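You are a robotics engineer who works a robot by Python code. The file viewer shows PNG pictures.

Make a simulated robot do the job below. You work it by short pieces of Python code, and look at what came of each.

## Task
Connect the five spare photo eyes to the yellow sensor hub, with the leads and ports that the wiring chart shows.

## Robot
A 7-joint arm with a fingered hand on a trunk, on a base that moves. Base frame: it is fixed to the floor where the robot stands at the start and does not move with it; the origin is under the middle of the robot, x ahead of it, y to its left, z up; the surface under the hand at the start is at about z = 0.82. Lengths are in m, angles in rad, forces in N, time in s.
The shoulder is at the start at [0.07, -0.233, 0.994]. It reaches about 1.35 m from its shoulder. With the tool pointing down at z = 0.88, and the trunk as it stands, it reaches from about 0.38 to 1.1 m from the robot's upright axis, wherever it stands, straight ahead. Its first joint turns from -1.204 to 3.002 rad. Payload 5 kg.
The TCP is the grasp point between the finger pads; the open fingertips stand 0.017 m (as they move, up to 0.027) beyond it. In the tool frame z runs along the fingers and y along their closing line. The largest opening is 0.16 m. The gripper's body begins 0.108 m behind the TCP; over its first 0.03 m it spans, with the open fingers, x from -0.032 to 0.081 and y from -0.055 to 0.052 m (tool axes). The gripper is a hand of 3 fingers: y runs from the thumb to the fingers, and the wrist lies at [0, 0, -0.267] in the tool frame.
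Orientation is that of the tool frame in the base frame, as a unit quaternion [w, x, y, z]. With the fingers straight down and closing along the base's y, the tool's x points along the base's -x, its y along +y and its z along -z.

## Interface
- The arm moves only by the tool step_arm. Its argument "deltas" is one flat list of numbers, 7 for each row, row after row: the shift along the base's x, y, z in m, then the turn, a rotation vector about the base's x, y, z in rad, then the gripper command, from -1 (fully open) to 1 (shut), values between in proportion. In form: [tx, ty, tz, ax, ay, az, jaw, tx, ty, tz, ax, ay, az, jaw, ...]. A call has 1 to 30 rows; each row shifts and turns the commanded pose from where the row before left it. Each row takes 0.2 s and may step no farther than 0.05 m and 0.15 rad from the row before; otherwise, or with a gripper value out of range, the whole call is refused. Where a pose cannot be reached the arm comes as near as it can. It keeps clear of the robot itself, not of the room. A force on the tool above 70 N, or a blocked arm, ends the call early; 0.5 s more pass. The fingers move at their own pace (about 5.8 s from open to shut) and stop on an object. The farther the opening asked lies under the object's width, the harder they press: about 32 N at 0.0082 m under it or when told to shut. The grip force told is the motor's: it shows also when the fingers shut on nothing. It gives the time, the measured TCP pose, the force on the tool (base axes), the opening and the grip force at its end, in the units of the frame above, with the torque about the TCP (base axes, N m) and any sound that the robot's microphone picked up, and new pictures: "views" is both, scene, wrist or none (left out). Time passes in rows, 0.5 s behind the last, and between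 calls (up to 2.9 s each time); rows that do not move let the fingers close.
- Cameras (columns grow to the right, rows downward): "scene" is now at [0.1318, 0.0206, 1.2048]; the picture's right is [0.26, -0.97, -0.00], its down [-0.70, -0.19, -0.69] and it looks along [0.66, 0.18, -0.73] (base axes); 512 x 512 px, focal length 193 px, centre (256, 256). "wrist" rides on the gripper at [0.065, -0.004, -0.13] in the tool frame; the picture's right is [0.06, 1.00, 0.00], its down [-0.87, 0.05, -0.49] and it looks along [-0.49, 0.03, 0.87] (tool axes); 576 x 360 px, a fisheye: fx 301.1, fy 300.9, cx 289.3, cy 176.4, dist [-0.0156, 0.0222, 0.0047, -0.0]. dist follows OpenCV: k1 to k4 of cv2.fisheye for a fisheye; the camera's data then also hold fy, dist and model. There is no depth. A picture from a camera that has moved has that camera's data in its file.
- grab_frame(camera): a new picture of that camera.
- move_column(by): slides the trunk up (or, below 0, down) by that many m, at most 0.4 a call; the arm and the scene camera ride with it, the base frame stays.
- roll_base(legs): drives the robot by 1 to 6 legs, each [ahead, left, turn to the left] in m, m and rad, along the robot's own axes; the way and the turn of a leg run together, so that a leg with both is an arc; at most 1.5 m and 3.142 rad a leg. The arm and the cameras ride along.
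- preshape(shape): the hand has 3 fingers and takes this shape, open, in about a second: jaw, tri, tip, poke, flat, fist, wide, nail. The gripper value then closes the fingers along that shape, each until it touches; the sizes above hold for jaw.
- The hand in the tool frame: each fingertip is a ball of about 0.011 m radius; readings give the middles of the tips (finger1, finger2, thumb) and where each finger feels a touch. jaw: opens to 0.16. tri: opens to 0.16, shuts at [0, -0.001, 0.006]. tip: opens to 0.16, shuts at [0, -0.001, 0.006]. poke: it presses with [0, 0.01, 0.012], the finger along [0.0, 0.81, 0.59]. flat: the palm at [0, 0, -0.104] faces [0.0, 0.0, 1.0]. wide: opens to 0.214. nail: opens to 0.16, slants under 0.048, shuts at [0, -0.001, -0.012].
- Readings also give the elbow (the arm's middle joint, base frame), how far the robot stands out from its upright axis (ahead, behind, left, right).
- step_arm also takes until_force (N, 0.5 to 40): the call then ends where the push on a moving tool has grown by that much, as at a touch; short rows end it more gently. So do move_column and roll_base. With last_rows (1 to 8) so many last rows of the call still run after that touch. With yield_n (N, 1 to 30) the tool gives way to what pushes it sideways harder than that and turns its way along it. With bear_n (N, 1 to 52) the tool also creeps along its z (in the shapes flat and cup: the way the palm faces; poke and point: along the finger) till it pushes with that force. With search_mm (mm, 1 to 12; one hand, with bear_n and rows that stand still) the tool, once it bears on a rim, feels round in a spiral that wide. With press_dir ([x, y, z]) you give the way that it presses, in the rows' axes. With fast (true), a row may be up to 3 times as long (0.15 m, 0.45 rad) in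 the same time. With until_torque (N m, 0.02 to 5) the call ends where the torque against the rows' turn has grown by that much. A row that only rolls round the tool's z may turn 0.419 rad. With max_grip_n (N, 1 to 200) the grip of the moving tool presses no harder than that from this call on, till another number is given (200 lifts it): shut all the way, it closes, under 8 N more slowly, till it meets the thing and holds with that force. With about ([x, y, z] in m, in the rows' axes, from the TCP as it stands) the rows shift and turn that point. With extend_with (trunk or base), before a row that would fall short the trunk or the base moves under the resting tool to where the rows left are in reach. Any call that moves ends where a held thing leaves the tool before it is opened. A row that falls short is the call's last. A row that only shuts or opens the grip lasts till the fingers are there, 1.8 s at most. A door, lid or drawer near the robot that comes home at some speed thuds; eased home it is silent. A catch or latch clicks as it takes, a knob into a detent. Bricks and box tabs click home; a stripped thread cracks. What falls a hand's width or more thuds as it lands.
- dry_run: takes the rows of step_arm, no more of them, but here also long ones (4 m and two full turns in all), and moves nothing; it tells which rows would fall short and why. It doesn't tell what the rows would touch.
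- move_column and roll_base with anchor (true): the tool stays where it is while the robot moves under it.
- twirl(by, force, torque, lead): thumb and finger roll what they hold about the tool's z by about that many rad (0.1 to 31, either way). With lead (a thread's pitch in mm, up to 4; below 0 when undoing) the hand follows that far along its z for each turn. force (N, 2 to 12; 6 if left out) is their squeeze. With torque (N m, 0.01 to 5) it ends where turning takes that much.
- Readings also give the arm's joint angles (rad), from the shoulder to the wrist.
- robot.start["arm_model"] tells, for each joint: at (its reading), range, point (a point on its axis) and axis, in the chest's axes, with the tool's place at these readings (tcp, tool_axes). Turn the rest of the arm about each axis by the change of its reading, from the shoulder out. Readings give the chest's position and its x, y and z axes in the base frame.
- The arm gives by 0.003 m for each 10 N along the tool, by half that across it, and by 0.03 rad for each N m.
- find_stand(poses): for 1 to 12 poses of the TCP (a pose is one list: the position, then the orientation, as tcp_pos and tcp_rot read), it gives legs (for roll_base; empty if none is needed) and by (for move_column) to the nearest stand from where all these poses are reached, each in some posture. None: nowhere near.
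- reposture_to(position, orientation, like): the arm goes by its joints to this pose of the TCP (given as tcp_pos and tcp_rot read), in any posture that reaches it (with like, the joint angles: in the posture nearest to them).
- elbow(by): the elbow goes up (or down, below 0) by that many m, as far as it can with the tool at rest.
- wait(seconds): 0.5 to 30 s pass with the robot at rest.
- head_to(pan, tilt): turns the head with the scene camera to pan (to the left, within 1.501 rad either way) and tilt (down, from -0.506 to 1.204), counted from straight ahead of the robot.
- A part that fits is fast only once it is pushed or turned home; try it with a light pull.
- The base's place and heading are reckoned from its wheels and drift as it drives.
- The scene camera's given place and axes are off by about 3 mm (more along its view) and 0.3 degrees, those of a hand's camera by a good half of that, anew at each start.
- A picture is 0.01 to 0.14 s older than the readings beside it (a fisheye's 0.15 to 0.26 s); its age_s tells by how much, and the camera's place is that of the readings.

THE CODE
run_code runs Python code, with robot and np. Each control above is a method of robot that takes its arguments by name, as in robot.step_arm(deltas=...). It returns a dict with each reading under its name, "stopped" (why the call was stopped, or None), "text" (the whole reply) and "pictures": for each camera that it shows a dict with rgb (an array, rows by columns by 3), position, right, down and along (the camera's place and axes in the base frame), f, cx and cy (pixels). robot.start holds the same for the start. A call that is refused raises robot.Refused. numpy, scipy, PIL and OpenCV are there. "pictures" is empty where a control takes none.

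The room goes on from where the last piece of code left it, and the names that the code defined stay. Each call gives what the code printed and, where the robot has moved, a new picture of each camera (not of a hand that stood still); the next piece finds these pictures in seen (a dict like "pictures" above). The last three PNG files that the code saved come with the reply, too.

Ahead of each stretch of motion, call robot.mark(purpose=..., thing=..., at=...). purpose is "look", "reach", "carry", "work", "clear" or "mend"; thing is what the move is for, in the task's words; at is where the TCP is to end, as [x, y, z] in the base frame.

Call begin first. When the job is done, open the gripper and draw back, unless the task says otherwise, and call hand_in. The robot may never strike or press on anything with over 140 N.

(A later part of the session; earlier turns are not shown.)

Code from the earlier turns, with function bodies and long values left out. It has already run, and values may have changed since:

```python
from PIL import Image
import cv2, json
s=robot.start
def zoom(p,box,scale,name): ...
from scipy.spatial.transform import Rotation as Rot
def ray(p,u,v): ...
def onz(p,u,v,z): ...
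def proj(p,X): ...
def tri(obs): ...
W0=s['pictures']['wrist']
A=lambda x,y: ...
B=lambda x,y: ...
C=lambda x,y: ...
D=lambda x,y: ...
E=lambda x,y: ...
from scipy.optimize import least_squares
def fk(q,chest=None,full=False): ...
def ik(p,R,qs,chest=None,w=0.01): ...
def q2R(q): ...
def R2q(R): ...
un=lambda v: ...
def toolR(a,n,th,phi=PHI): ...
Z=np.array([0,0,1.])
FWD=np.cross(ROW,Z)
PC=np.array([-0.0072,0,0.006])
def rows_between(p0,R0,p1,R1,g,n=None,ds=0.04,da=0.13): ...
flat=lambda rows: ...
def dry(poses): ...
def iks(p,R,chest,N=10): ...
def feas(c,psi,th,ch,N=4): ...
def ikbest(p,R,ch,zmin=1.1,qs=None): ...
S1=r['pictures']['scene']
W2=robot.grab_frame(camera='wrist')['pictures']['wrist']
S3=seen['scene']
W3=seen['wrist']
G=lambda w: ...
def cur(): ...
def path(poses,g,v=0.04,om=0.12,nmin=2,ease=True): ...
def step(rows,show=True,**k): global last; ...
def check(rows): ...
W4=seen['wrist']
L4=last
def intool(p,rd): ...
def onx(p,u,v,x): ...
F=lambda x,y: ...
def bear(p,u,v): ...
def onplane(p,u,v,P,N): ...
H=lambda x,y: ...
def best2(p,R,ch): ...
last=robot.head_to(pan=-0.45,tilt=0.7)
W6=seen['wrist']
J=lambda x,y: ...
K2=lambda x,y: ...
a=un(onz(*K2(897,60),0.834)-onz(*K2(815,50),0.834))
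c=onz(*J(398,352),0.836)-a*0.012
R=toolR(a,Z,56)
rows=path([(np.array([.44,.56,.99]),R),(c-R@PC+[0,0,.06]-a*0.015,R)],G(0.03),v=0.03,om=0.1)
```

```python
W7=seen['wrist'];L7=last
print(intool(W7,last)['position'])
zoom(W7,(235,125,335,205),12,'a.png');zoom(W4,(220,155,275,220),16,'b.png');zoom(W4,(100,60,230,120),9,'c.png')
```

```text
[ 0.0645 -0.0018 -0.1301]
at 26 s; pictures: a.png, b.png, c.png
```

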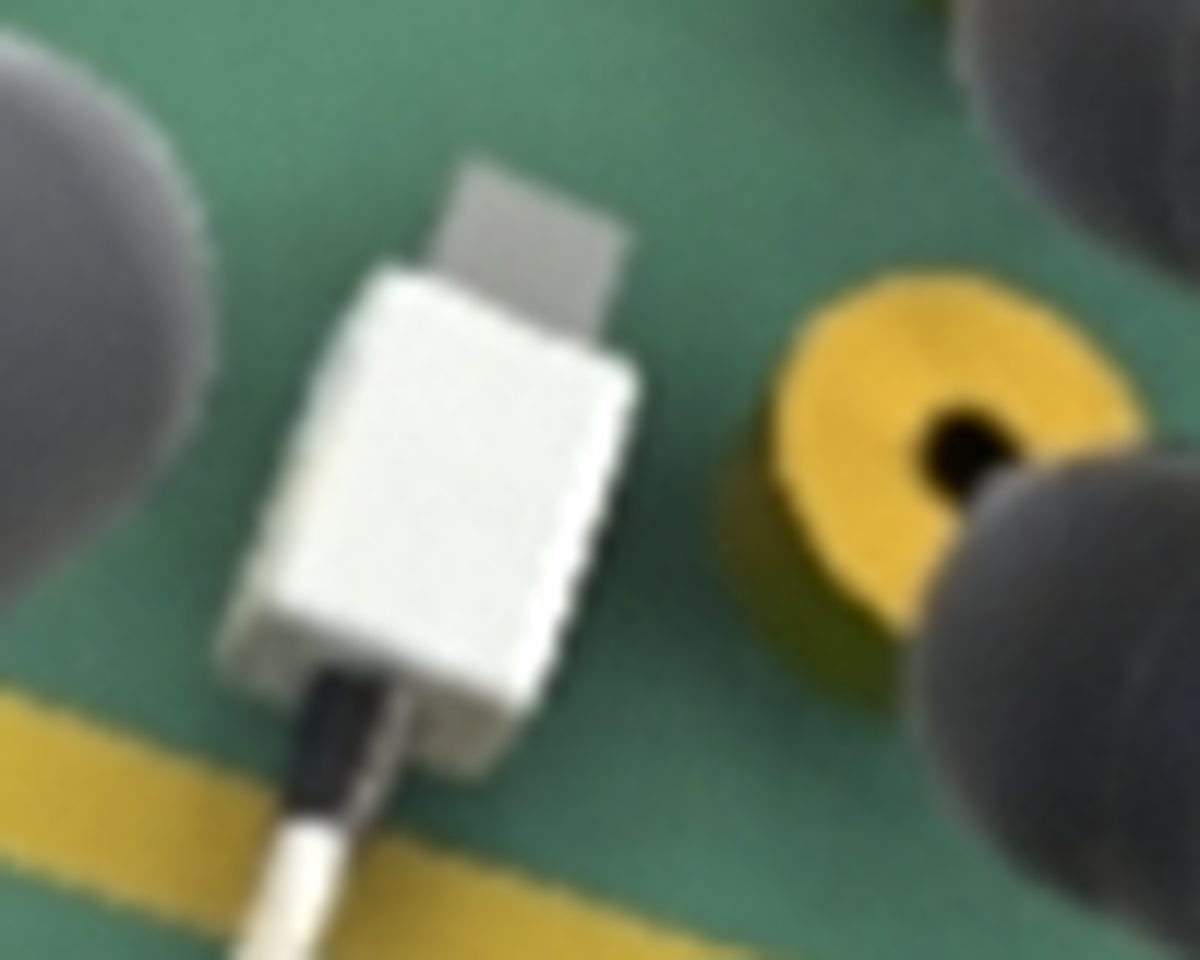

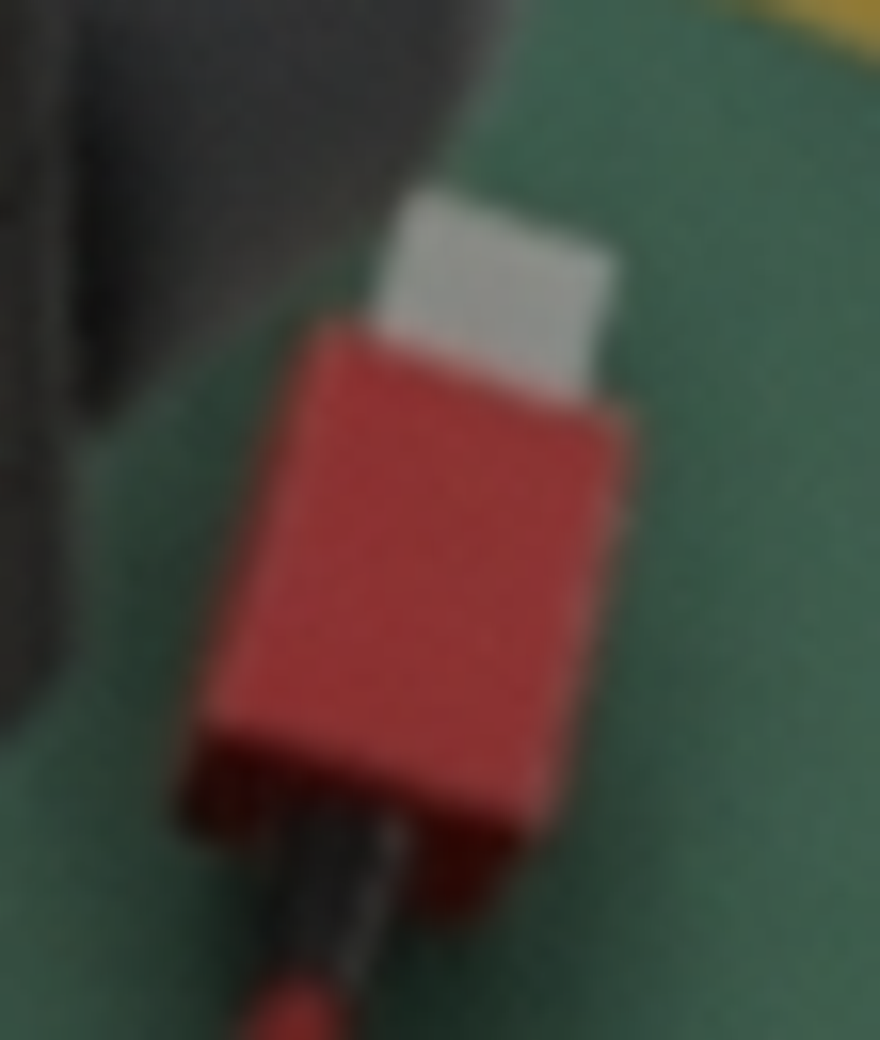

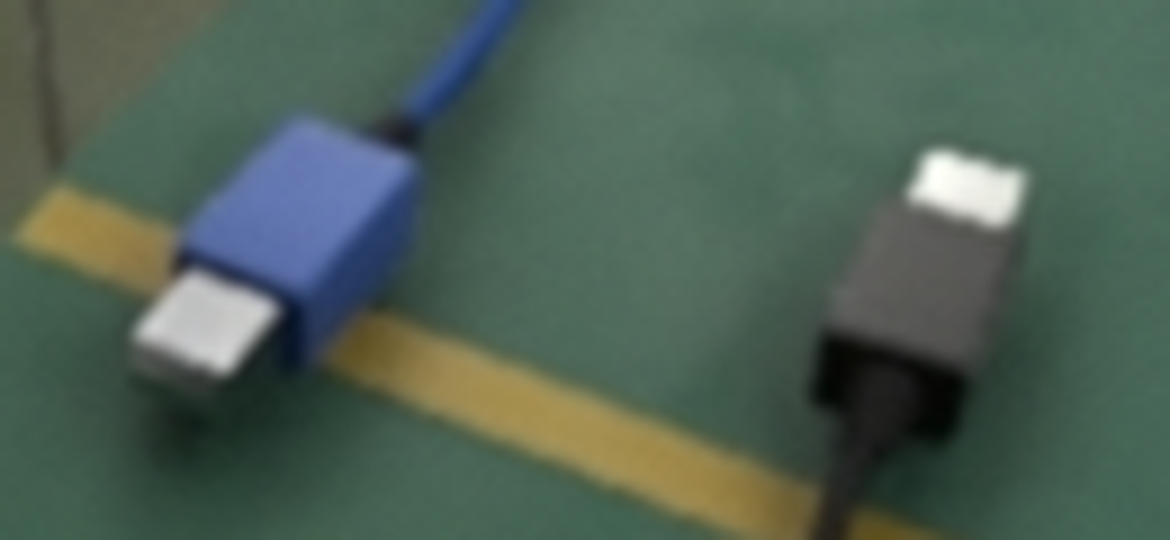

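```python
CT=[intool(p,rd) for p,rd in[(W0,s),(W4,L4),(W7,L7)]]
for t_ in CT:print(t_['right'],t_['along'])
CAMP=np.array([.065,-.0043,-.1305])
CAMR=Rot.from_matrix([np.stack([t_['right'],t_['down'],t_['along']],1) for t_ in CT]).mean().as_matrix()
def tcam(p):
    q=dict(p);q['position']=CAMP;q['right'],q['down'],q['along']=CAMR.T;return q
def wcam(p,rd):
    P,R=np.array(rd['tcp_pos']),q2R(rd['tcp_rot']);q=dict(p);q['position']=P+R@CAMP;q['right'],q['down'],q['along']=(R@CAMR).T;return q
# plug frame: (a,u,n), u=a x n ; origin body centre
def ppts(d):
    L,W,T,l,w,t=d;o={}
    for su,cu in((-1,'l'),(1,'r')):
        for sn,cn in((1,'t'),(-1,'b')):
            o['F'+cu+cn]=[L/2,su*W/2,sn*T/2];o['B'+cu+cn]=[-L/2,su*W/2,sn*T/2];o['T'+cu+cn]=[L/2+l,su*w/2,sn*t/2];o['R'+cu+cn]=[L/2,su*w/2,sn*t/2]
    return {k:np.array(v) for k,v in o.items()}
def flatM(psi):
    a=np.array([np.cos(psi),np.sin(psi),0]);return np.stack([a,np.cross(a,Z),Z],1)
def zz(x0,y0,sc,d):return {k:(x0+x/sc-.5,y0+y/sc-.5) for k,(x,y) in d.items()}
obs=[(wcam(W7,L7),zz(235,125,12,dict(Flt=(380,258),Frt=(648,362),Brt=(533,712),Blt=(255,595),Blb=(210,662),Brb=(478,785),Tlt=(468,155),Trt=(634,230))),[.404,.697,1.62]),
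(wcam(W4,L4),zz(220,155,16,dict(Flt=(315,312),Frt=(642,412),Brt=(540,845),Blt=(195,715),Blb=(165,820),Brb=(472,932),Tlt=(410,180),Trt=(622,252))),[.478,.07,1.7]),
(wcam(W4,L4),zz(100,60,9,dict(Frt=(172,248),Flt=(305,297),Blt=(425,160),Brt=(300,112),Flb=(305,375),Trt=(130,338),Tlt=(225,378),Tlb=(228,412),Rrt=(197,268),Rlt=(285,303))),[.338,.126,-1.45]),
(wcam(W4,L4),zz(100,60,9,dict(Flt=(888,197),Frt=(1030,232),Brt=(975,375),Blt=(820,332),Blb=(808,402),Brb=(950,445),Tlt=(928,146),Trt=(1030,170))),[.405,.154,1.77])]
def f(x):
    P=ppts(x[:6]);res=[]
    for i,(p,d,_) in enumerate(obs):
        X,Y,psi=x[6+3*i:9+3*i];M=flatM(psi)
        for k,uv in d.items():res+=list(proj(p,np.array([X,Y,0.822+x[2]/2])+M@P[k])[0]-uv)
    return np.array(res)
o=least_squares(f,np.r_[.026,.018,.014,.012,.012,.007,np.ravel([q[2] for q in obs])]);print(o.x,o.fun.std())
M7=lambda x,y:(wcam(W7,L7),235+x/12-.5,125+y/12-.5)
print('spacer',tri([M7(968,457),J(632,366)]),'plugtop',tri([M7(455,478),J(398,352)]))
print('line',onz(*M7(100,715),.82),onz(*M7(600,903),.82),onz(*J(100,380),.82),onz(*J(700,630),.82))
```

```text
[ 0.0604  0.9981 -0.0013] [-0.4908  0.0308  0.8707]
[ 0.0638  0.9979 -0.0005] [-0.4922  0.0319  0.8699]
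[ 0.0616  0.9981 -0.0005] [-0.4885  0.0305  0.872 ]
[ 0.0259  0.0179  0.0111  0.0118  0.0122  0.0063  0.4033  0.7019  1.5904  0.4793  0.0733  1.7023  0.3319  0.1273 -1.5046  0.3974  0.1567  1.7861] 0.36198079810226225
spacer (array([0.433 , 0.7165, 0.8374]), [0.0001, 0.0001]) plugtop (array([0.4032, 0.7024, 0.8324]), [0.0001, 0.0001])
line [0.3893 0.6837 0.82  ] [0.4232 0.6856 0.82  ] [0.3677 0.6838 0.82  ] [0.4589 0.6907 0.82  ]
at 26 s; pictures: none, as the robot has not moved
```

```python
DIM=[.026,.018,.012,.012,.012,.0068];PP_=ppts(DIM);ZT=0.821
M=flatM(1.595);a=M[:,0];c=np.array([.4033,.702,ZT+.011])-a*0.011
R=toolR(a,Z,55,np.radians(20));tgt=c-R@PC+[0,0,.022];print(tgt,R2q(R))
rows=path([(tgt,R)],G(0.025),v=0.015,om=0.1)
step(rows);W8=robot.grab_frame(camera='wrist')['pictures']['wrist'];L8=last
print(intool(W8,last)['position'])
EDG=[('Flt','Frt'),('Frt','Brt'),('Brt','Blt'),('Blt','Flt'),('Flb','Frb'),('Frb','Brb'),('Brb','Blb'),('Blb','Flb'),('Flt','Flb'),('Frt','Frb'),('Blt','Blb'),('Brt','Brb'),('Tlt','Trt'),('Tlt','Rlt'),('Trt','Rrt'),('Tlb','Trb'),('Tlb','Rlb'),('Trb','Rrb'),('Tlt','Tlb'),('Trt','Trb')]
def overlay(p,box,sc,name,segs=(),balls=(),gamma=1.0):
    im=Image.fromarray(p['rgb']).crop(box);im=np.array(im.resize((int(im.width*sc),int(im.height*sc)),Image.BICUBIC))
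    im=((im/255.)**gamma*255).astype(np.uint8)
    T=lambda X:((proj(p,X)+.5-box[:2])*sc*16).round().astype(np.int32)
    for A_,B_,col in segs:
        cv2.polylines(im,[T(np.linspace(A_,B_,8))],False,col,1,cv2.LINE_AA,4)
    for c_,r_ in balls:
        d=np.array(c_)-p['position'];e1=un(np.cross(d,[.3,.5,.1]));e2=un(np.cross(d,e1));t=np.linspace(0,2*np.pi,40)[:,None]
        cv2.polylines(im,[T(np.array(c_)+r_*(np.cos(t)*e1+np.sin(t)*e2))],False,(0,255,255),1,cv2.LINE_AA,4)
    Image.fromarray(im).save(name)
def plugsegs(c,M,col=(255,0,255)):return [(c+M@PP_[i],c+M@PP_[j],col) for i,j in EDG]
def tipsw(rd):return [np.array(rd['tcp_pos'])+q2R(rd['tcp_rot'])@np.array(t) for t in rd['fingertips']]
overlay(wcam(W8,last),(200,90,370,230),7,'a.png',plugsegs(np.array([.4033,.702,ZT+.006]),M),[(t,.011) for t in tipsw(last)])
```

```text
[0.4011 0.6899 0.863 ] [-0.2694060452416965, 0.49993831708808717, 0.7327004144141411, 0.3750095526939359]
t: 27.5
tcp_pos: [0.4023, 0.6925, 0.8624]
tcp_rot: [-0.27, 0.5, 0.733, 0.374]
wrist_force: [0.5, -0.1, 0.2]
moment: [0.03, 0.0, -0.03]
width: 0.026
finger_force: 0.0
fingertips: [[0.0148, 0.0236, 0.0065], [-0.0154, 0.023, 0.0061], [-0.0002, -0.0239, 0.0049]]
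joint angles: [1.25, 0.796, -1.855, 2.176, -0.342, -0.087, 2.267]
elbow: [0.3502, 0.0001, 1.2003]
joints allow a turn about the tool's z of: [0.698, -5.411]
chest position: [-0.1157, 0.5976, 1.3433]
[ 0.0644 -0.0041 -0.132 ]
at 28 s; pictures: scene, wrist, a.png
```

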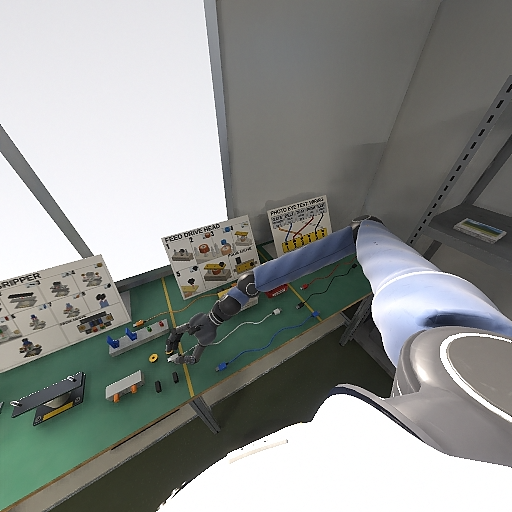

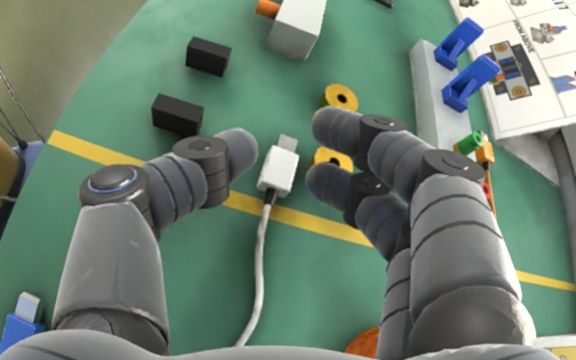

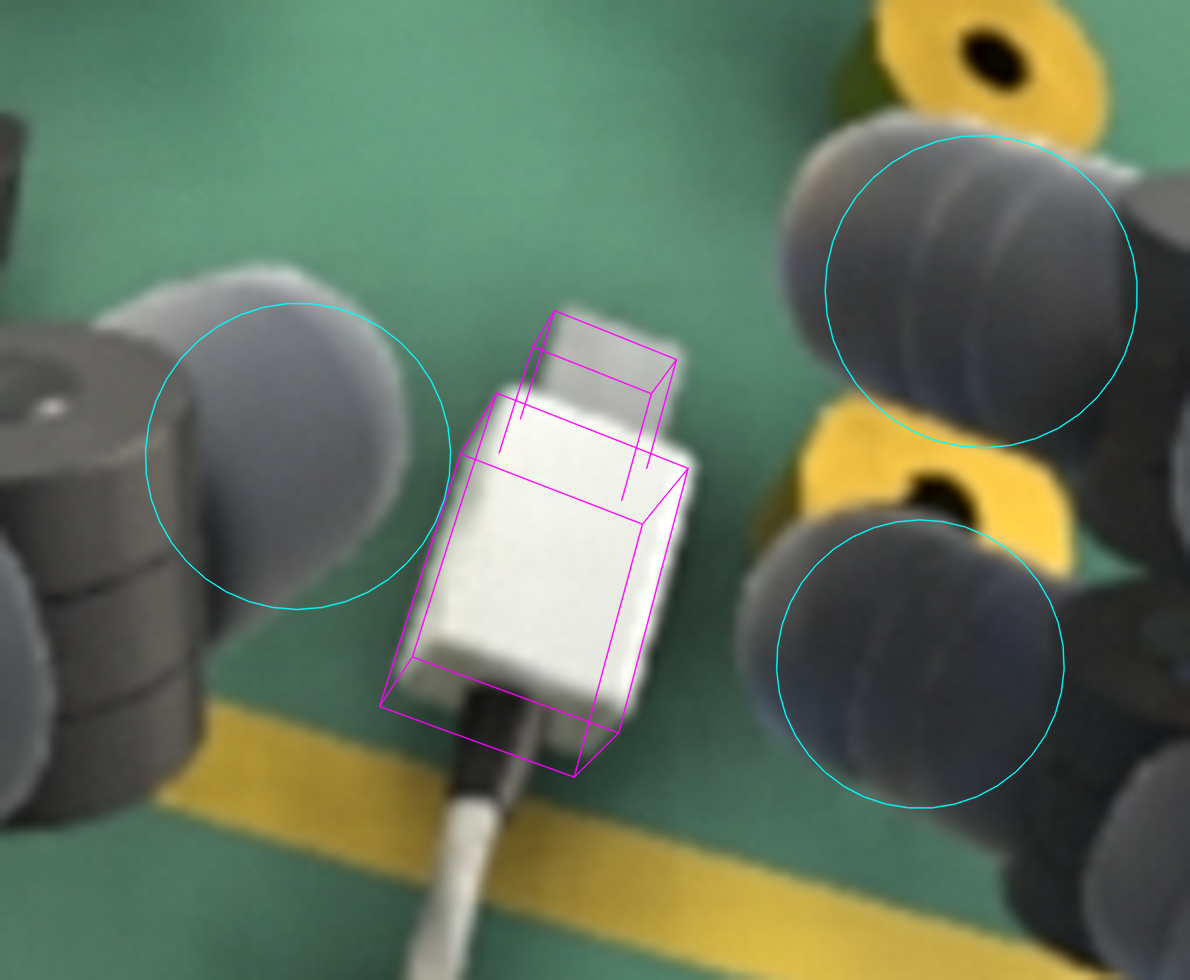

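```python
NOM=[[0.015,0.0903,0.0062],[-0.015,0.0903,0.0062],[0,-0.0926,0.0048]]
overlay(tcam(W0),(70,100,160,190),8,'a.png',balls=[(t,.011) for t in NOM],gamma=.7)
overlay(tcam(W0),(405,105,505,215),8,'b.png',balls=[(t,.011) for t in NOM],gamma=.7)
overlay(tcam(W3),(405,105,505,215),8,'c.png',balls=[(t,.011) for t in NOM],gamma=.7)
```

```text
at 28 s; pictures: a.png, b.png, c.png
```

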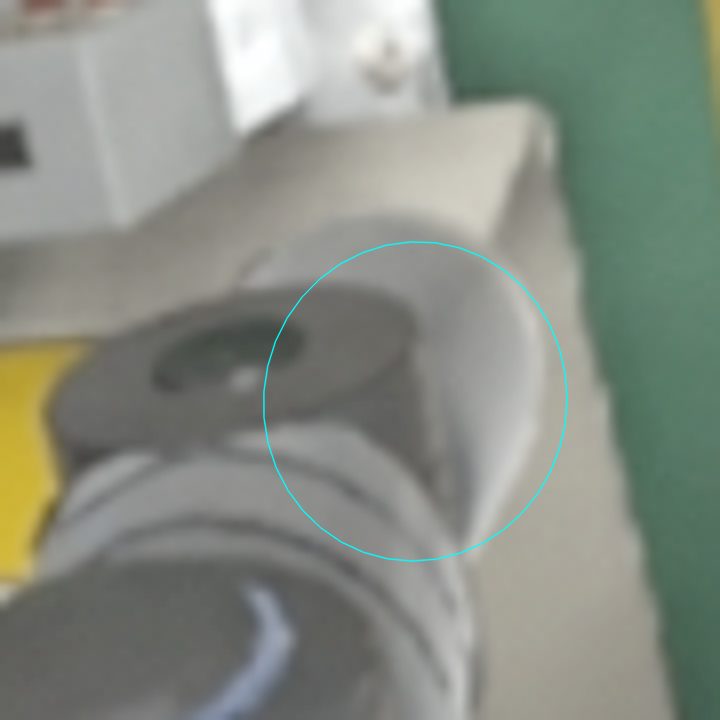

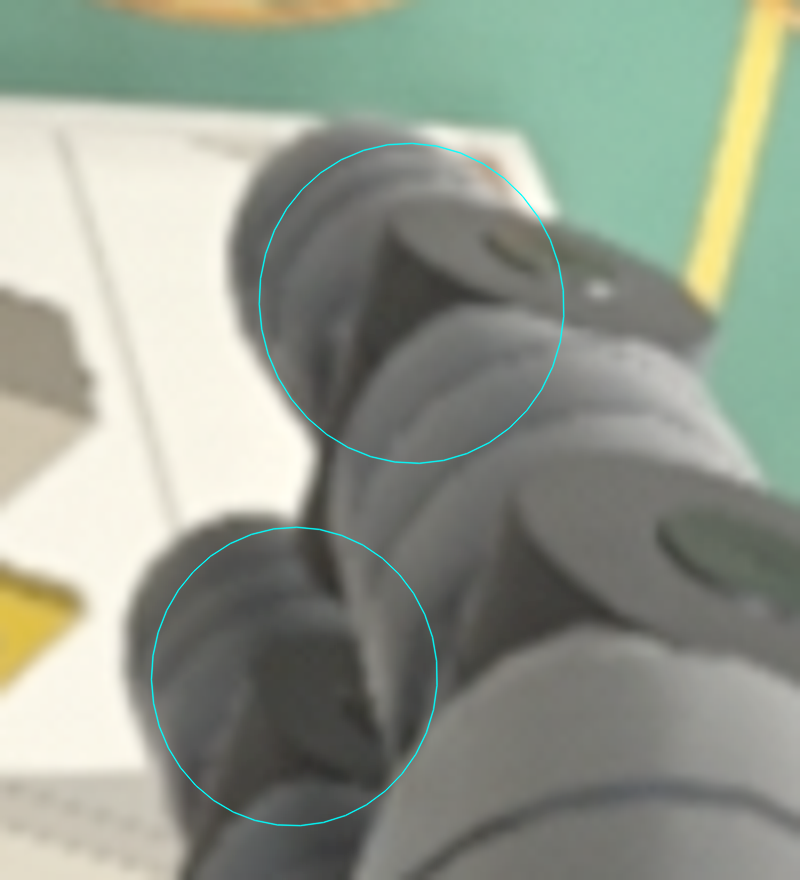

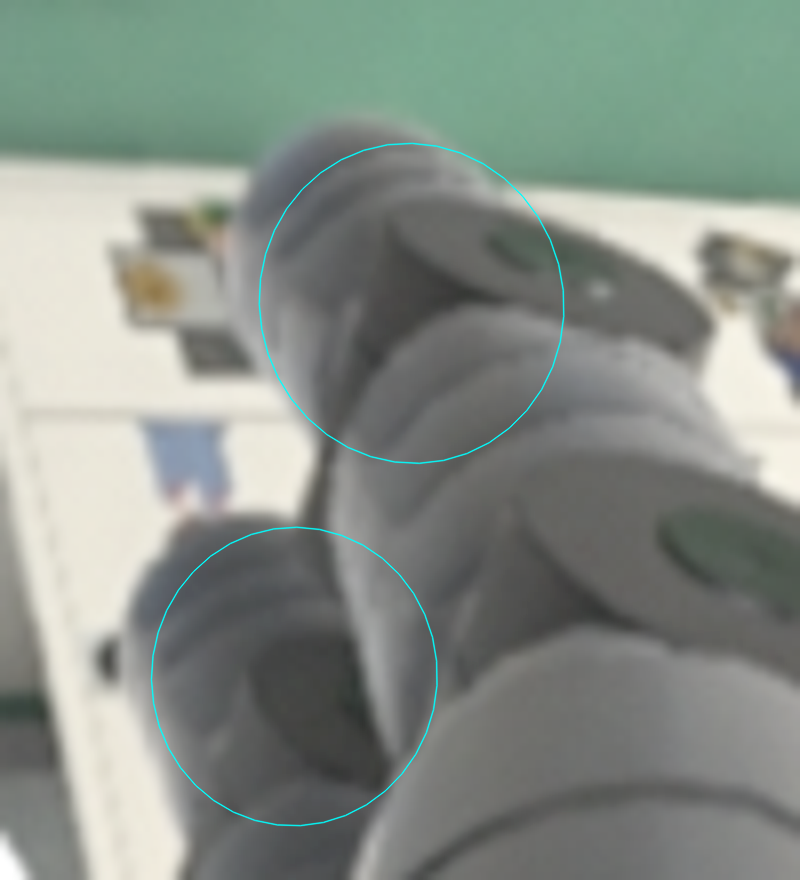

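```python
from scipy.ndimage import map_coordinates,gaussian_filter
CAMP0=CAMP.copy();CAMP=CAMP0+0.0026*CAMR[:,0]+0.001*CAMR[:,1];print(CAMP)
def est(rd,p):
    # blend of TCP reading and camera reading
    R1=q2R(rd['tcp_rot']);R2=np.stack([p['right'],p['down'],p['along']],1)@CAMR.T
    R=Rot.from_matrix([R1,R2]).mean().as_matrix()
    return (np.array(rd['tcp_pos'])+np.array(p['position'])-R@CAMP0)/2,R
def camat(p,P,R):
    q=dict(p);q['position']=P+R@CAMP;q['right'],q['down'],q['along']=(R@CAMR).T;return q
def edgefit(p,segf,x0,prior=None,ranges=(4,2.5,1.5,1.5),balls=(),verbose=False):
    img=p['rgb'].astype(float);x=np.array(x0,float)
    for rg in ranges:
        meas=[]
        for i,(A_,B_) in enumerate(segf(x)):
            n=max(1,int(np.linalg.norm(np.diff(proj(p,[A_,B_]),axis=0))/5))
            for t in (np.arange(n)+.5)/n:
                X=A_+(B_-A_)*t;d=un(X-p['position'])
                if any(np.linalg.norm(np.cross(c_-p['position'],d))<r_ for c_,r_ in balls):continue
                uv,u2=proj(p,[X,X+(B_-A_)*.01]);tg=un(u2-uv);nm=np.array([-tg[1],tg[0]])
                if not(4<uv[0]<571 and 4<uv[1]<355):continue
                o_=np.arange(-rg-.5,rg+.51,.125);pts=uv+o_[:,None,None]*nm+np.arange(-2,2.1)[None,:,None]*tg
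                x0_,y0_=np.maximum(pts.reshape(-1,2).min(0).astype(int)-4,0);sub=img[y0_:y0_+32,x0_:x0_+32]
                pr=np.stack([map_coordinates(sub[:,:,k],[pts[...,1]-y0_,pts[...,0]-x0_],order=3,mode='nearest').mean(1) for k in range(3)],1)
                g=np.linalg.norm(pr[8:]-pr[:-8],axis=1);oo=o_[4:-4]
                pk=[j for j in range(1,len(g)-1) if g[j]>=g[j-1] and g[j]>g[j+1] and g[j]>7]
                if not pk:continue
                j=max(pk,key=lambda j:g[j]*np.exp(-.5*(oo[j]/rg)**2));meas.append((i,t,uv+oo[j]*nm,nm,min(1,g[j]/30)))
        I=[m[0] for m in meas];T_=np.array([m[1] for m in meas])[:,None];U=np.array([m[2] for m in meas]);N=np.array([m[3] for m in meas]);Wt=np.array([m[4] for m in meas])
        def f(x):
            S=np.array(segf(x))[I];r_=((proj(p,S[:,0]+(S[:,1]-S[:,0])*T_)-U)*N).sum(1)*Wt
            r_=np.sign(r_)*np.sqrt(np.log1p((r_/.4)**2))
            return np.r_[r_,prior(x)] if prior else r_
        o=least_squares(f,x,x_scale='jac');x=o.x
    if verbose:print('n',len(meas),'rms',(o.fun[:len(meas)].std()*.4).round(2))
    return x
DIM=[.0259,.0179,.0114,.0119,.0122,.0066];PP_=ppts(DIM)
def sub(i,j,t0=.1,t1=.9):return (PP_[i]+(PP_[j]-PP_[i])*t0,PP_[i]+(PP_[j]-PP_[i])*t1)
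def plugedges(p,c,M):
    o=M.T@(p['position']-c)
    E=[sub('Flt','Frt'),sub('Blt','Brt'),sub('Tlt','Trt'),sub('Blb','Brb',.05,.28),sub('Blb','Brb',.8,.97)]
    for sg,k in((-1,'l'),(1,'r')):
        b='b' if o[1]*sg>.009 else 't'
        E+=[sub('F'+k+b,'B'+k+b),sub('T'+k+b,'R'+k+b,.05,.6)]
    return np.array(E)
def fitflat(p,c,psi,balls=(),sz=0.002,**k):
    E=plugedges(p,np.array(c),flatM(psi))
    x=edgefit(p,lambda x:x[:3]+E@flatM(x[3]).T,np.r_[c,psi],prior=lambda x:[(x[2]-c[2])/sz*2],balls=balls,verbose=True,**k)
    return x[:3],x[3]
P8,R8=est(L8,W8);C8=camat(W8,P8,R8);print(P8)
for sz in(.1,.0001):
    c8,psi8=fitflat(C8,[.4055,.7,ZT+.006],1.595,sz=sz);print(c8,psi8)
    C7=camat(W7,*est(L7,W7));print(fitflat(C7,[.4055,.7,ZT+.006],1.595,sz=sz))
overlay(C8,(220,110,350,220),8,'a.png',plugsegs(c8,flatM(psi8)),[(P8+R8@np.array(t),.011) for t in last['fingertips']])
```

```text
[ 0.0643 -0.0017 -0.131 ]
[0.4024 0.6918 0.8626]
n 25 rms 0.27
[0.4068 0.7029 0.8274] 1.595922357504304
n 20 rms 0.28
(array([0.4074, 0.7026, 0.8271]), np.float64(1.592233233454516))
n 26 rms 0.3
[0.4069 0.7032 0.827 ] 1.5972408328907801
n 20 rms 0.27
(array([0.4074, 0.7027, 0.827 ]), np.float64(1.5905160968961136))
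at 28 s; pictures: a.png
```

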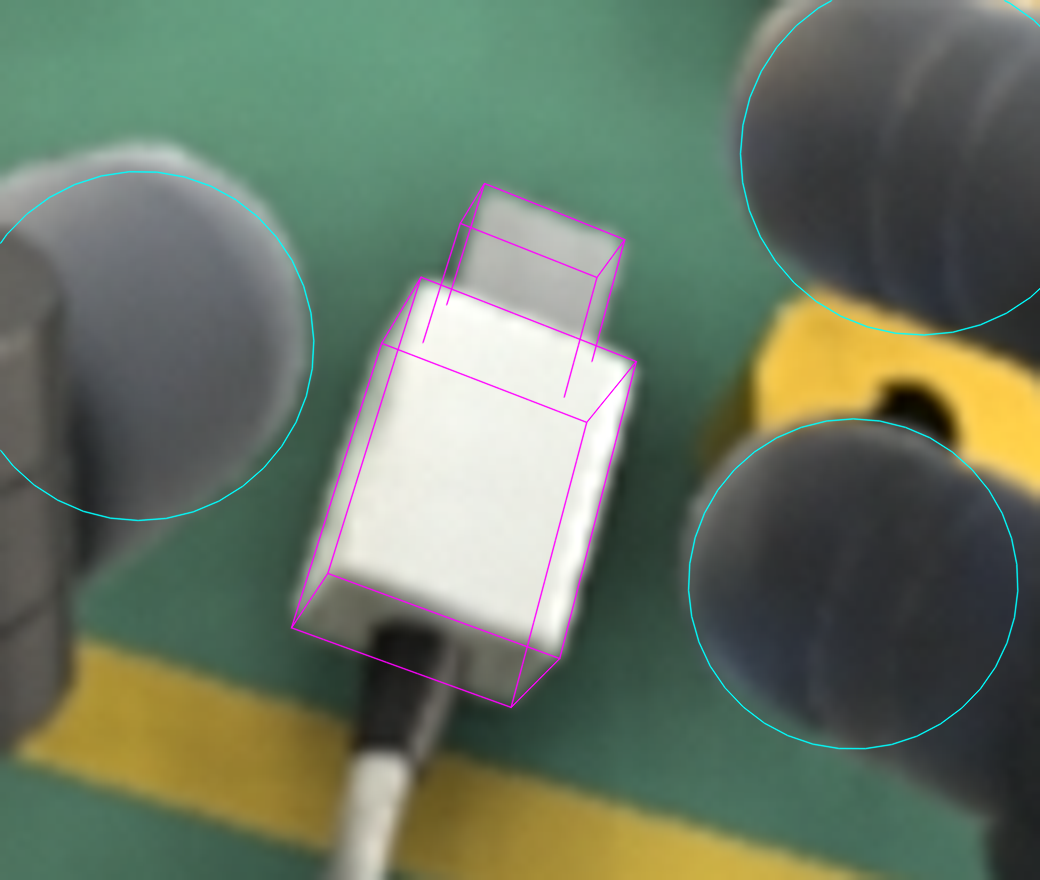

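```python
PC=np.array([-0.0075,-0.0003,0.0056])
def look():
    global Wc,Pe,Re,Cw
    Wc=robot.grab_frame(camera='wrist')['pictures']['wrist'];Pe,Re=est(last,Wc);Cw=camat(Wc,Pe,Re);return Cw
def lin(d,g,n,rv=(0,0,0)):return [list(np.array(d,float)/n)+list(np.array(rv,float)/n)+[g] for _ in range(n)]
a=flatM(psi8)[:,0];tg=c8-a*0.0105;tg[2]=ZT+.011+.006
d=tg-R8@PC-P8;print(d)
g=G(0.025)
step(lin([d[0],d[1],-.006],g,2)+lin([0,0,d[2]+.006],g,3)+lin([0,0,-.012],g,12),until_force=2.5)
look();c9,psi9=fitflat(Cw,c8,psi8,sz=.01,balls=[(t,.012) for t in tipsw(last)]);M=flatM(psi9);print(Pe,c9,psi9)
def tipsin(c,M):return np.array([M.T@(Pe+Re@np.array(t)-c) for t in last['fingertips']])
print(tipsin(c9,M))
overlay(Cw,(220,110,350,220),7,'a.png',plugsegs(c9,M))
```

```text
[ 0.0025  0.0004 -0.0155]
t: 30.1
tcp_pos: [0.4051, 0.693, 0.8435]
tcp_rot: [-0.271, 0.5, 0.733, 0.373]
wrist_force: [-0.4, -1.2, 1.1]
moment: [0.01, 0.04, 0.02]
width: 0.0251
finger_force: 0.2
fingertips: [[0.0148, 0.0236, 0.0065], [-0.0154, 0.023, 0.0061], [-0.0002, -0.0239, 0.0049]]
touch: [-, -, [-0.0074, -0.0271, 0.0187]]
joint angles: [1.222, 0.789, -1.859, 2.149, -0.332, -0.08, 2.239]
elbow: [0.3495, 0.0012, 1.1918]
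joints allow a turn about the tool's z of: [0.698, -5.411]
chest position: [-0.1157, 0.5976, 1.3433]
stopped in row 11: the force on the tool changed by as much as was asked; the commanded pose now lies on the row's line, as far along as the tool got
n 27 rms 0.31
[0.4054 0.6929 0.8437] [0.4085 0.7058 0.8254] 1.600405937200696
[[ 0.0051  0.0138  0.0325]
 [-0.0117  0.0234  0.0093]
 [-0.0135 -0.0259  0.0087]]
at 30 s; pictures: scene, wrist, a.png
```

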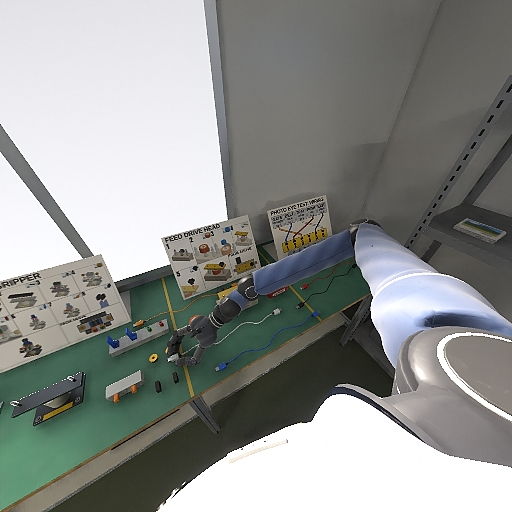

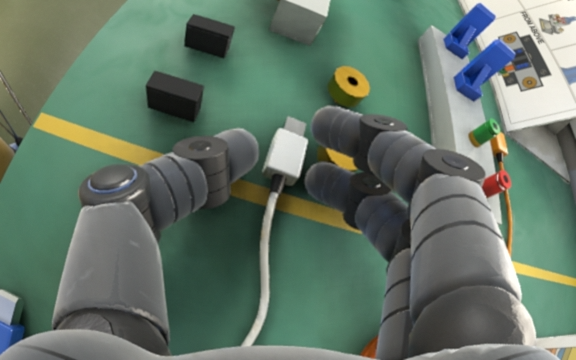

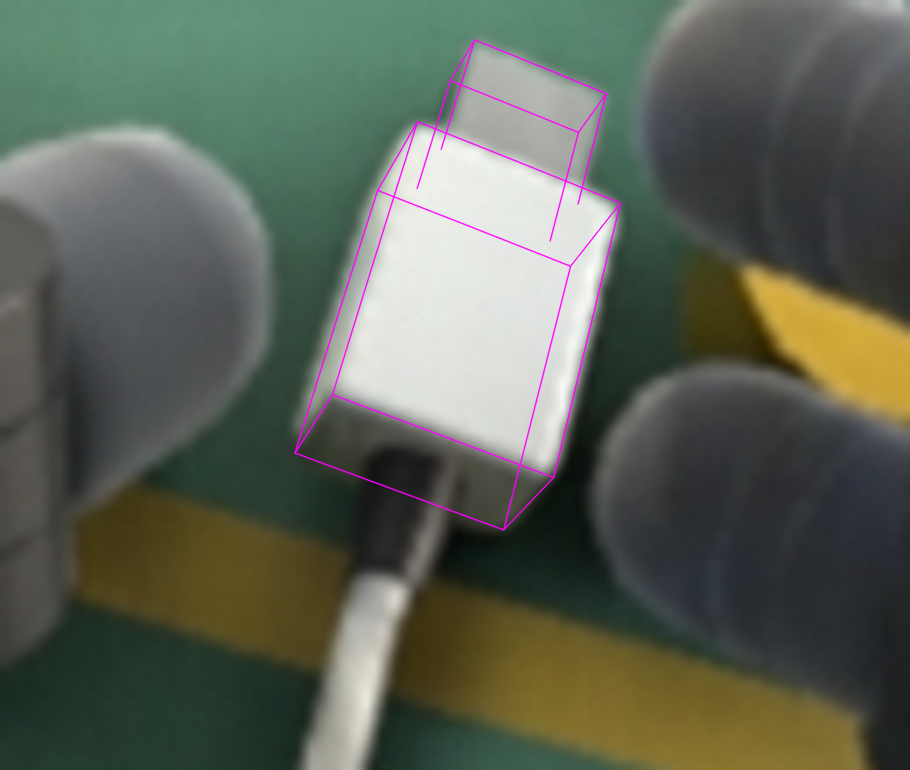

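```python
step(lin(M[:,0]*.0025+M[:,1]*.001,G(0.020),2)+lin([0,0,0],G(0.006),6),bear_n=3,press_dir=[0,0,-1],max_grip_n=18)
look();c9,psi9=fitflat(Cw,c9,psi9,sz=.01,balls=[(t,.012) for t in tipsw(last)]);M=flatM(psi9);print(Pe,c9,psi9)
print(tipsin(c9,M))
overlay(Cw,(220,110,350,220),7,'a.png',plugsegs(c9,M))
```

```text
t: 32.4
tcp_pos: [0.4065, 0.6937, 0.8464]
tcp_rot: [-0.27, 0.5, 0.733, 0.374]
wrist_force: [1.5, -1.6, 4.2]
mean force: [0.03, -0.74, 5.14]
moment: [-0.01, -0.01, 0.04]
width: 0.0075
finger_force: 12.0
fingertips: [[0.015, 0.0057, 0.0031], [-0.015, 0.0157, 0.0056], [-0.0003, -0.008, 0.0011]]
touch: [-, [-0.0132, 0.008, 0.0073], [-0.0073, -0.0083, 0.0118]]
joint angles: [1.225, 0.784, -1.854, 2.149, -0.335, -0.082, 2.243]
elbow: [0.3496, 0.0069, 1.1933]
joints allow a turn about the tool's z of: [0.698, -5.411]
chest position: [-0.1157, 0.5975, 1.3433]
n 2 rms 0.0
[0.4065 0.6944 0.8473] [0.4144 0.6995 0.8254] -0.24033923172775318
[[-0.0093 -0.0046  0.0333]
 [ 0.0128  0.0019  0.0115]
 [-0.0134  0.0095  0.0189]]
at 32 s; pictures: scene, wrist, a.png
```

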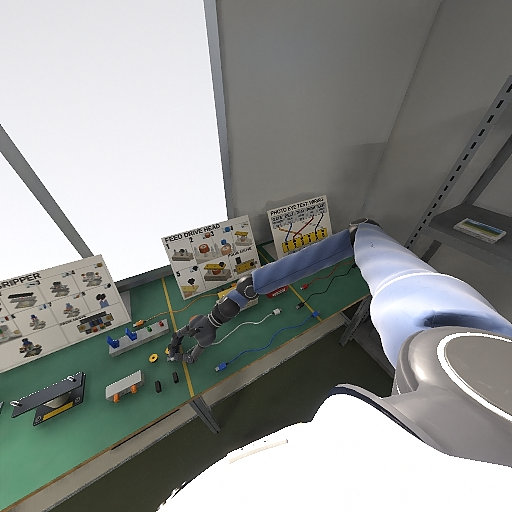

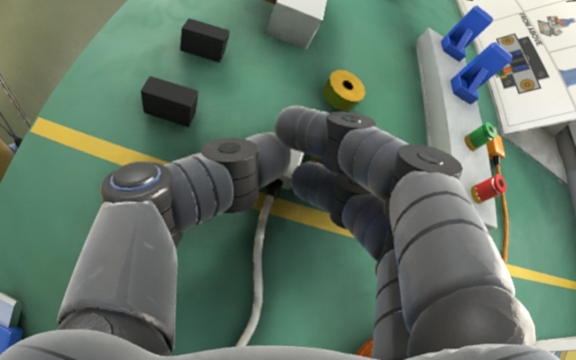

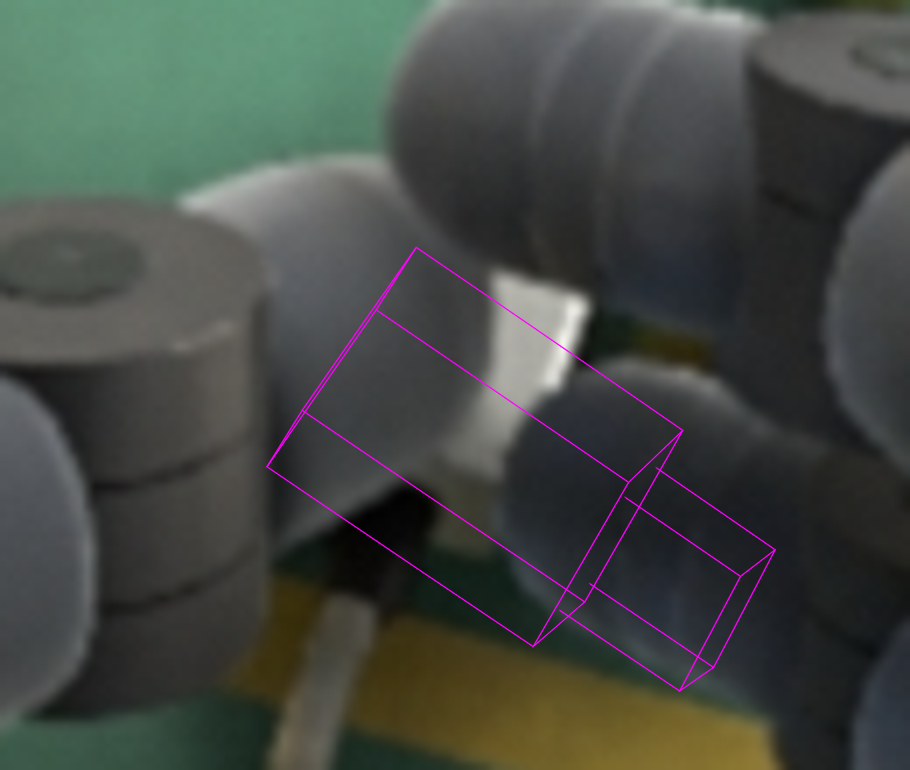

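```python
rd3=dict(tcp_pos=[0.4939,0.5774,1.357],tcp_rot=[0,-.002,1,0],fingertips=NOM)
overlay(S3,(70,95,140,165),14,'a.png',balls=[(t,.011) for t in tipsw(rd3)],gamma=.6)
overlay(S3,(0,100,60,170),14,'b.png',balls=[(t,.011) for t in tipsw(rd3)],gamma=.6)
overlay(tcam(Wc),(190,90,400,240),6,'c.png',balls=[(t,.011) for t in last['fingertips']]+[(t,.001) for t in last['touch'] if isinstance(t,(list,np.ndarray))],gamma=.7)
print(last['touch'])
```

```text
[None, [-0.0132, 0.008, 0.0073], [-0.0073, -0.0083, 0.0118]]
at 32 s; pictures: a.png, b.png, c.png
```

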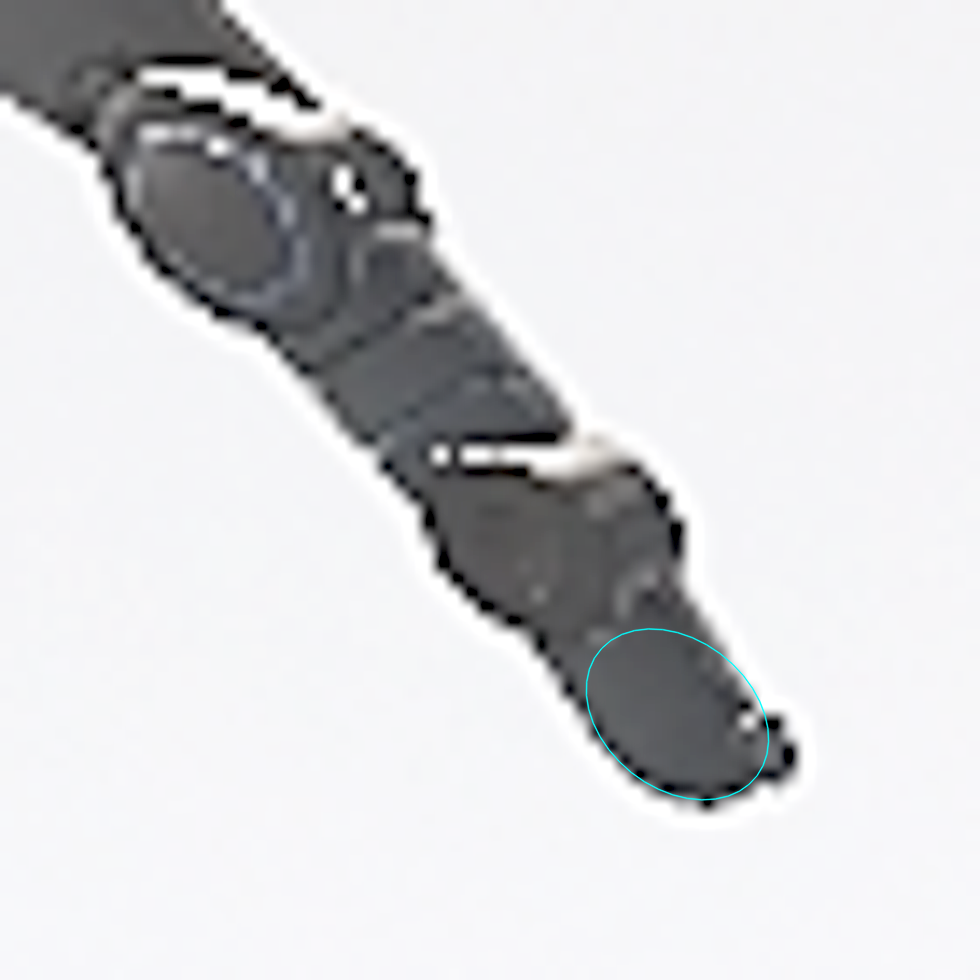

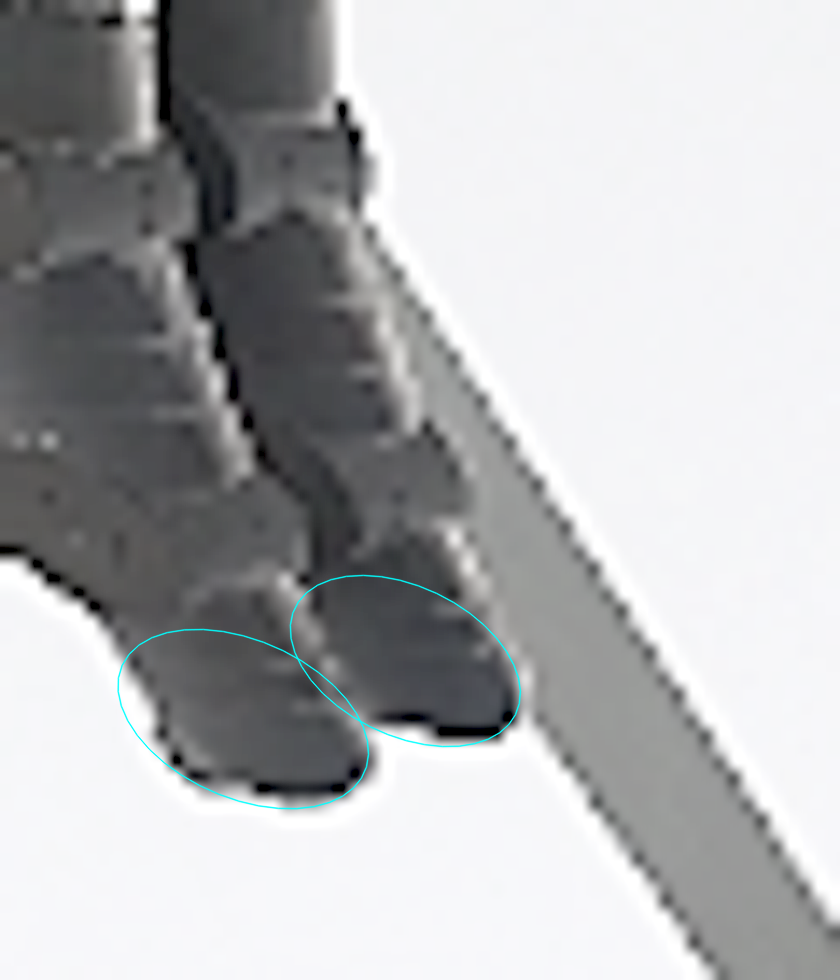

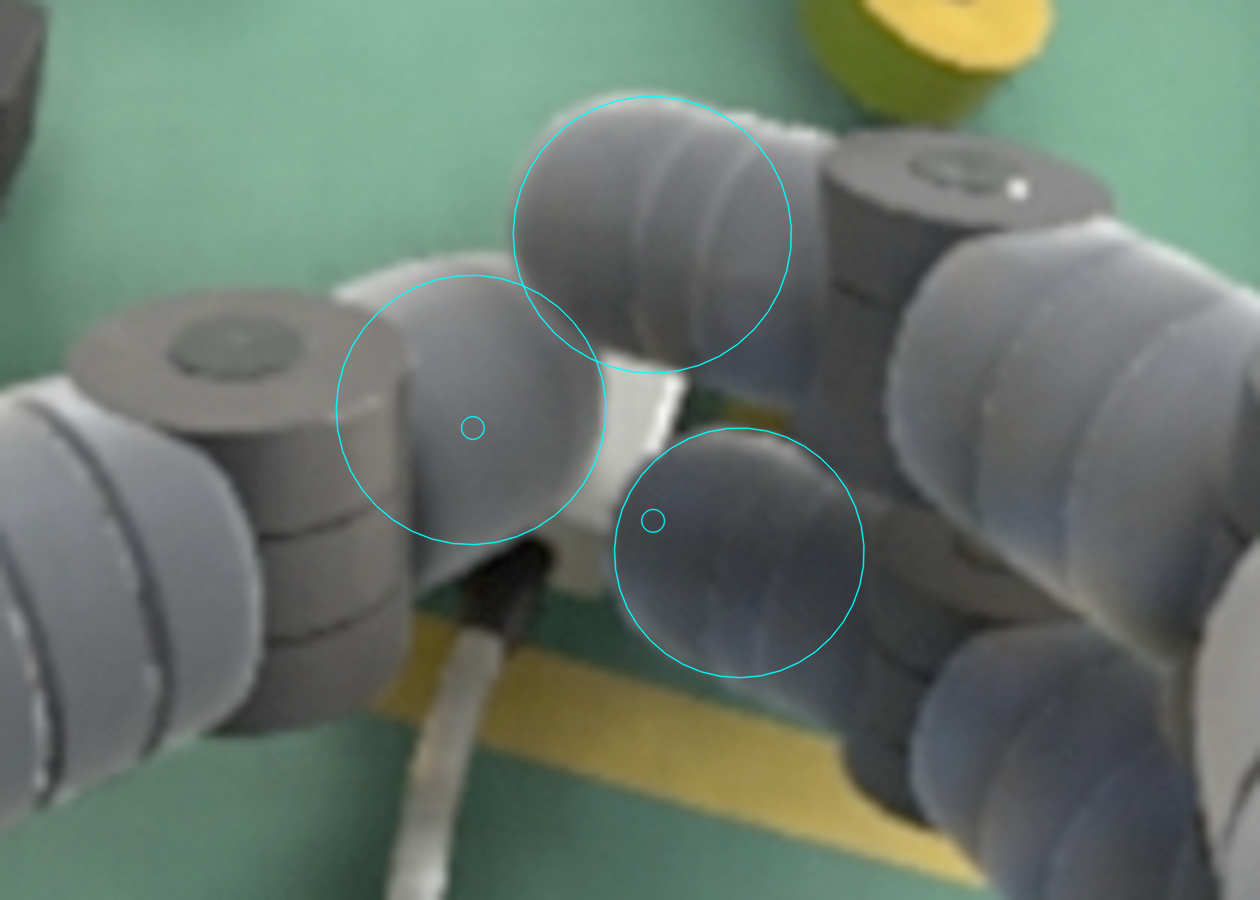

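```python
robot.mark(purpose='mend',thing='left plug of the white lead',at=[0.405,0.66,0.93])
P,R=cur()
step(lin([0,0,.002],G(0.03),2)+lin([0,0,.006],G(0.03),2)+lin([0,-.004,.02],G(0.03),2)+lin([0,-.025,.06],G(0.03),3),max_grip_n=8,show=False)
look();zoom(Wc,(200,100,380,240),5,'a.png')
last=robot.preshape(shape='nail');print(last['fingertips'])
PHI=np.radians(17)
def pickR(psi):return toolR(-flatM(psi)[:,0],Z,0,PHI)
Rin=toolR(Z,-FWD,0,PHI)
ch=last['chest position']
qs=np.array(last['joint angles'])
for nm,c,R in [('blkL',[.397,.157,.825],pickR(1.786)),('hub5',[.61,-.19,.885],Rin),('blkR',[.49,-.27,.825],pickR(-1.32)),('exit',[.68,-.274,.93],Rin),('whR',[.42,.27,.825],pickR(-1.45)),('gate',[.66,.025,.93],Rin),('orR',[.64,.38,.825],pickR(-1.5)),('hub1',[.6,-.024,.885],Rin)]:
    o=[ikbest(np.array(c),R,ch,qs=np.r_[qs[:6],j]) for j in(-2.5,0,2.5)]
    print(nm,[(x[0].round(2),x[3].round(2)) for x in o if x[1]<.005][:3])
```

```text
[[0.0147, 0.0887, 0.0068], [-0.0151, 0.089, 0.0077], [0.0001, -0.09, 0.0053]]
blkL [(array([ 1.71,  1.26, -2.15,  2.19, -1.18, -0.22, -1.2 ]), array([ 0.16, -0.16,  1.35])), (array([ 1.71,  1.26, -2.15,  2.19, -1.18, -0.22, -1.2 ]), array([ 0.16, -0.16,  1.35]))]
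hub5 [(array([-0.46,  1.11,  0.02,  1.52,  0.38,  0.3 ,  2.43]), array([-0.12, -0.14,  1.1 ])), (array([-0.46,  1.11,  0.02,  1.52,  0.38,  0.3 ,  2.43]), array([-0.12, -0.14,  1.1 ]))]
blkR [(array([ 1.7 ,  1.37, -2.1 ,  1.29, -1.18,  0.13,  0.97]), array([ 0.1 , -0.18,  1.34])), (array([ 1.7 ,  1.37, -2.1 ,  1.29, -1.18,  0.13,  0.97]), array([ 0.1 , -0.18,  1.34]))]
exit [(array([-0.2 ,  1.14, -0.04,  1.31,  0.21,  0.4 ,  2.47]), array([-0.05, -0.14,  1.1 ])), (array([-0.2 ,  1.14, -0.04,  1.31,  0.21,  0.4 ,  2.47]), array([-0.05, -0.14,  1.1 ]))]
whR [(array([ 1.71,  1.01, -2.16,  2.22, -1.14, -0.22,  2.3 ]), array([ 0.28, -0.09,  1.36])), (array([ 1.71,  1.01, -2.16,  2.22, -1.14, -0.22,  2.3 ]), array([ 0.28, -0.09,  1.36]))]
gate [(array([-0.24,  1.15, -0.32,  1.86,  0.51, -0.1 ,  2.29]), array([-0.06, -0.14,  1.1 ])), (array([-0.24,  1.15, -0.32,  1.86,  0.51, -0.1 ,  2.29]), array([-0.06, -0.14,  1.1 ]))]
orR [(array([ 1.71,  0.62, -2.14,  1.74, -1.08,  0.03,  2.3 ]), array([0.43, 0.07, 1.39])), (array([ 1.71,  0.62, -2.14,  1.74, -1.08,  0.03,  2.3 ]), array([0.43, 0.07, 1.39]))]
hub1 [(array([-0.45,  1.12, -0.17,  1.81,  0.54,  0.04,  2.3 ]), array([-0.12, -0.14,  1.1 ])), (array([-0.45,  1.12, -0.17,  1.81,  0.54,  0.04,  2.3 ]), array([-0.12, -0.14,  1.1 ]))]
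at 36 s; pictures: scene, wrist, a.png
```

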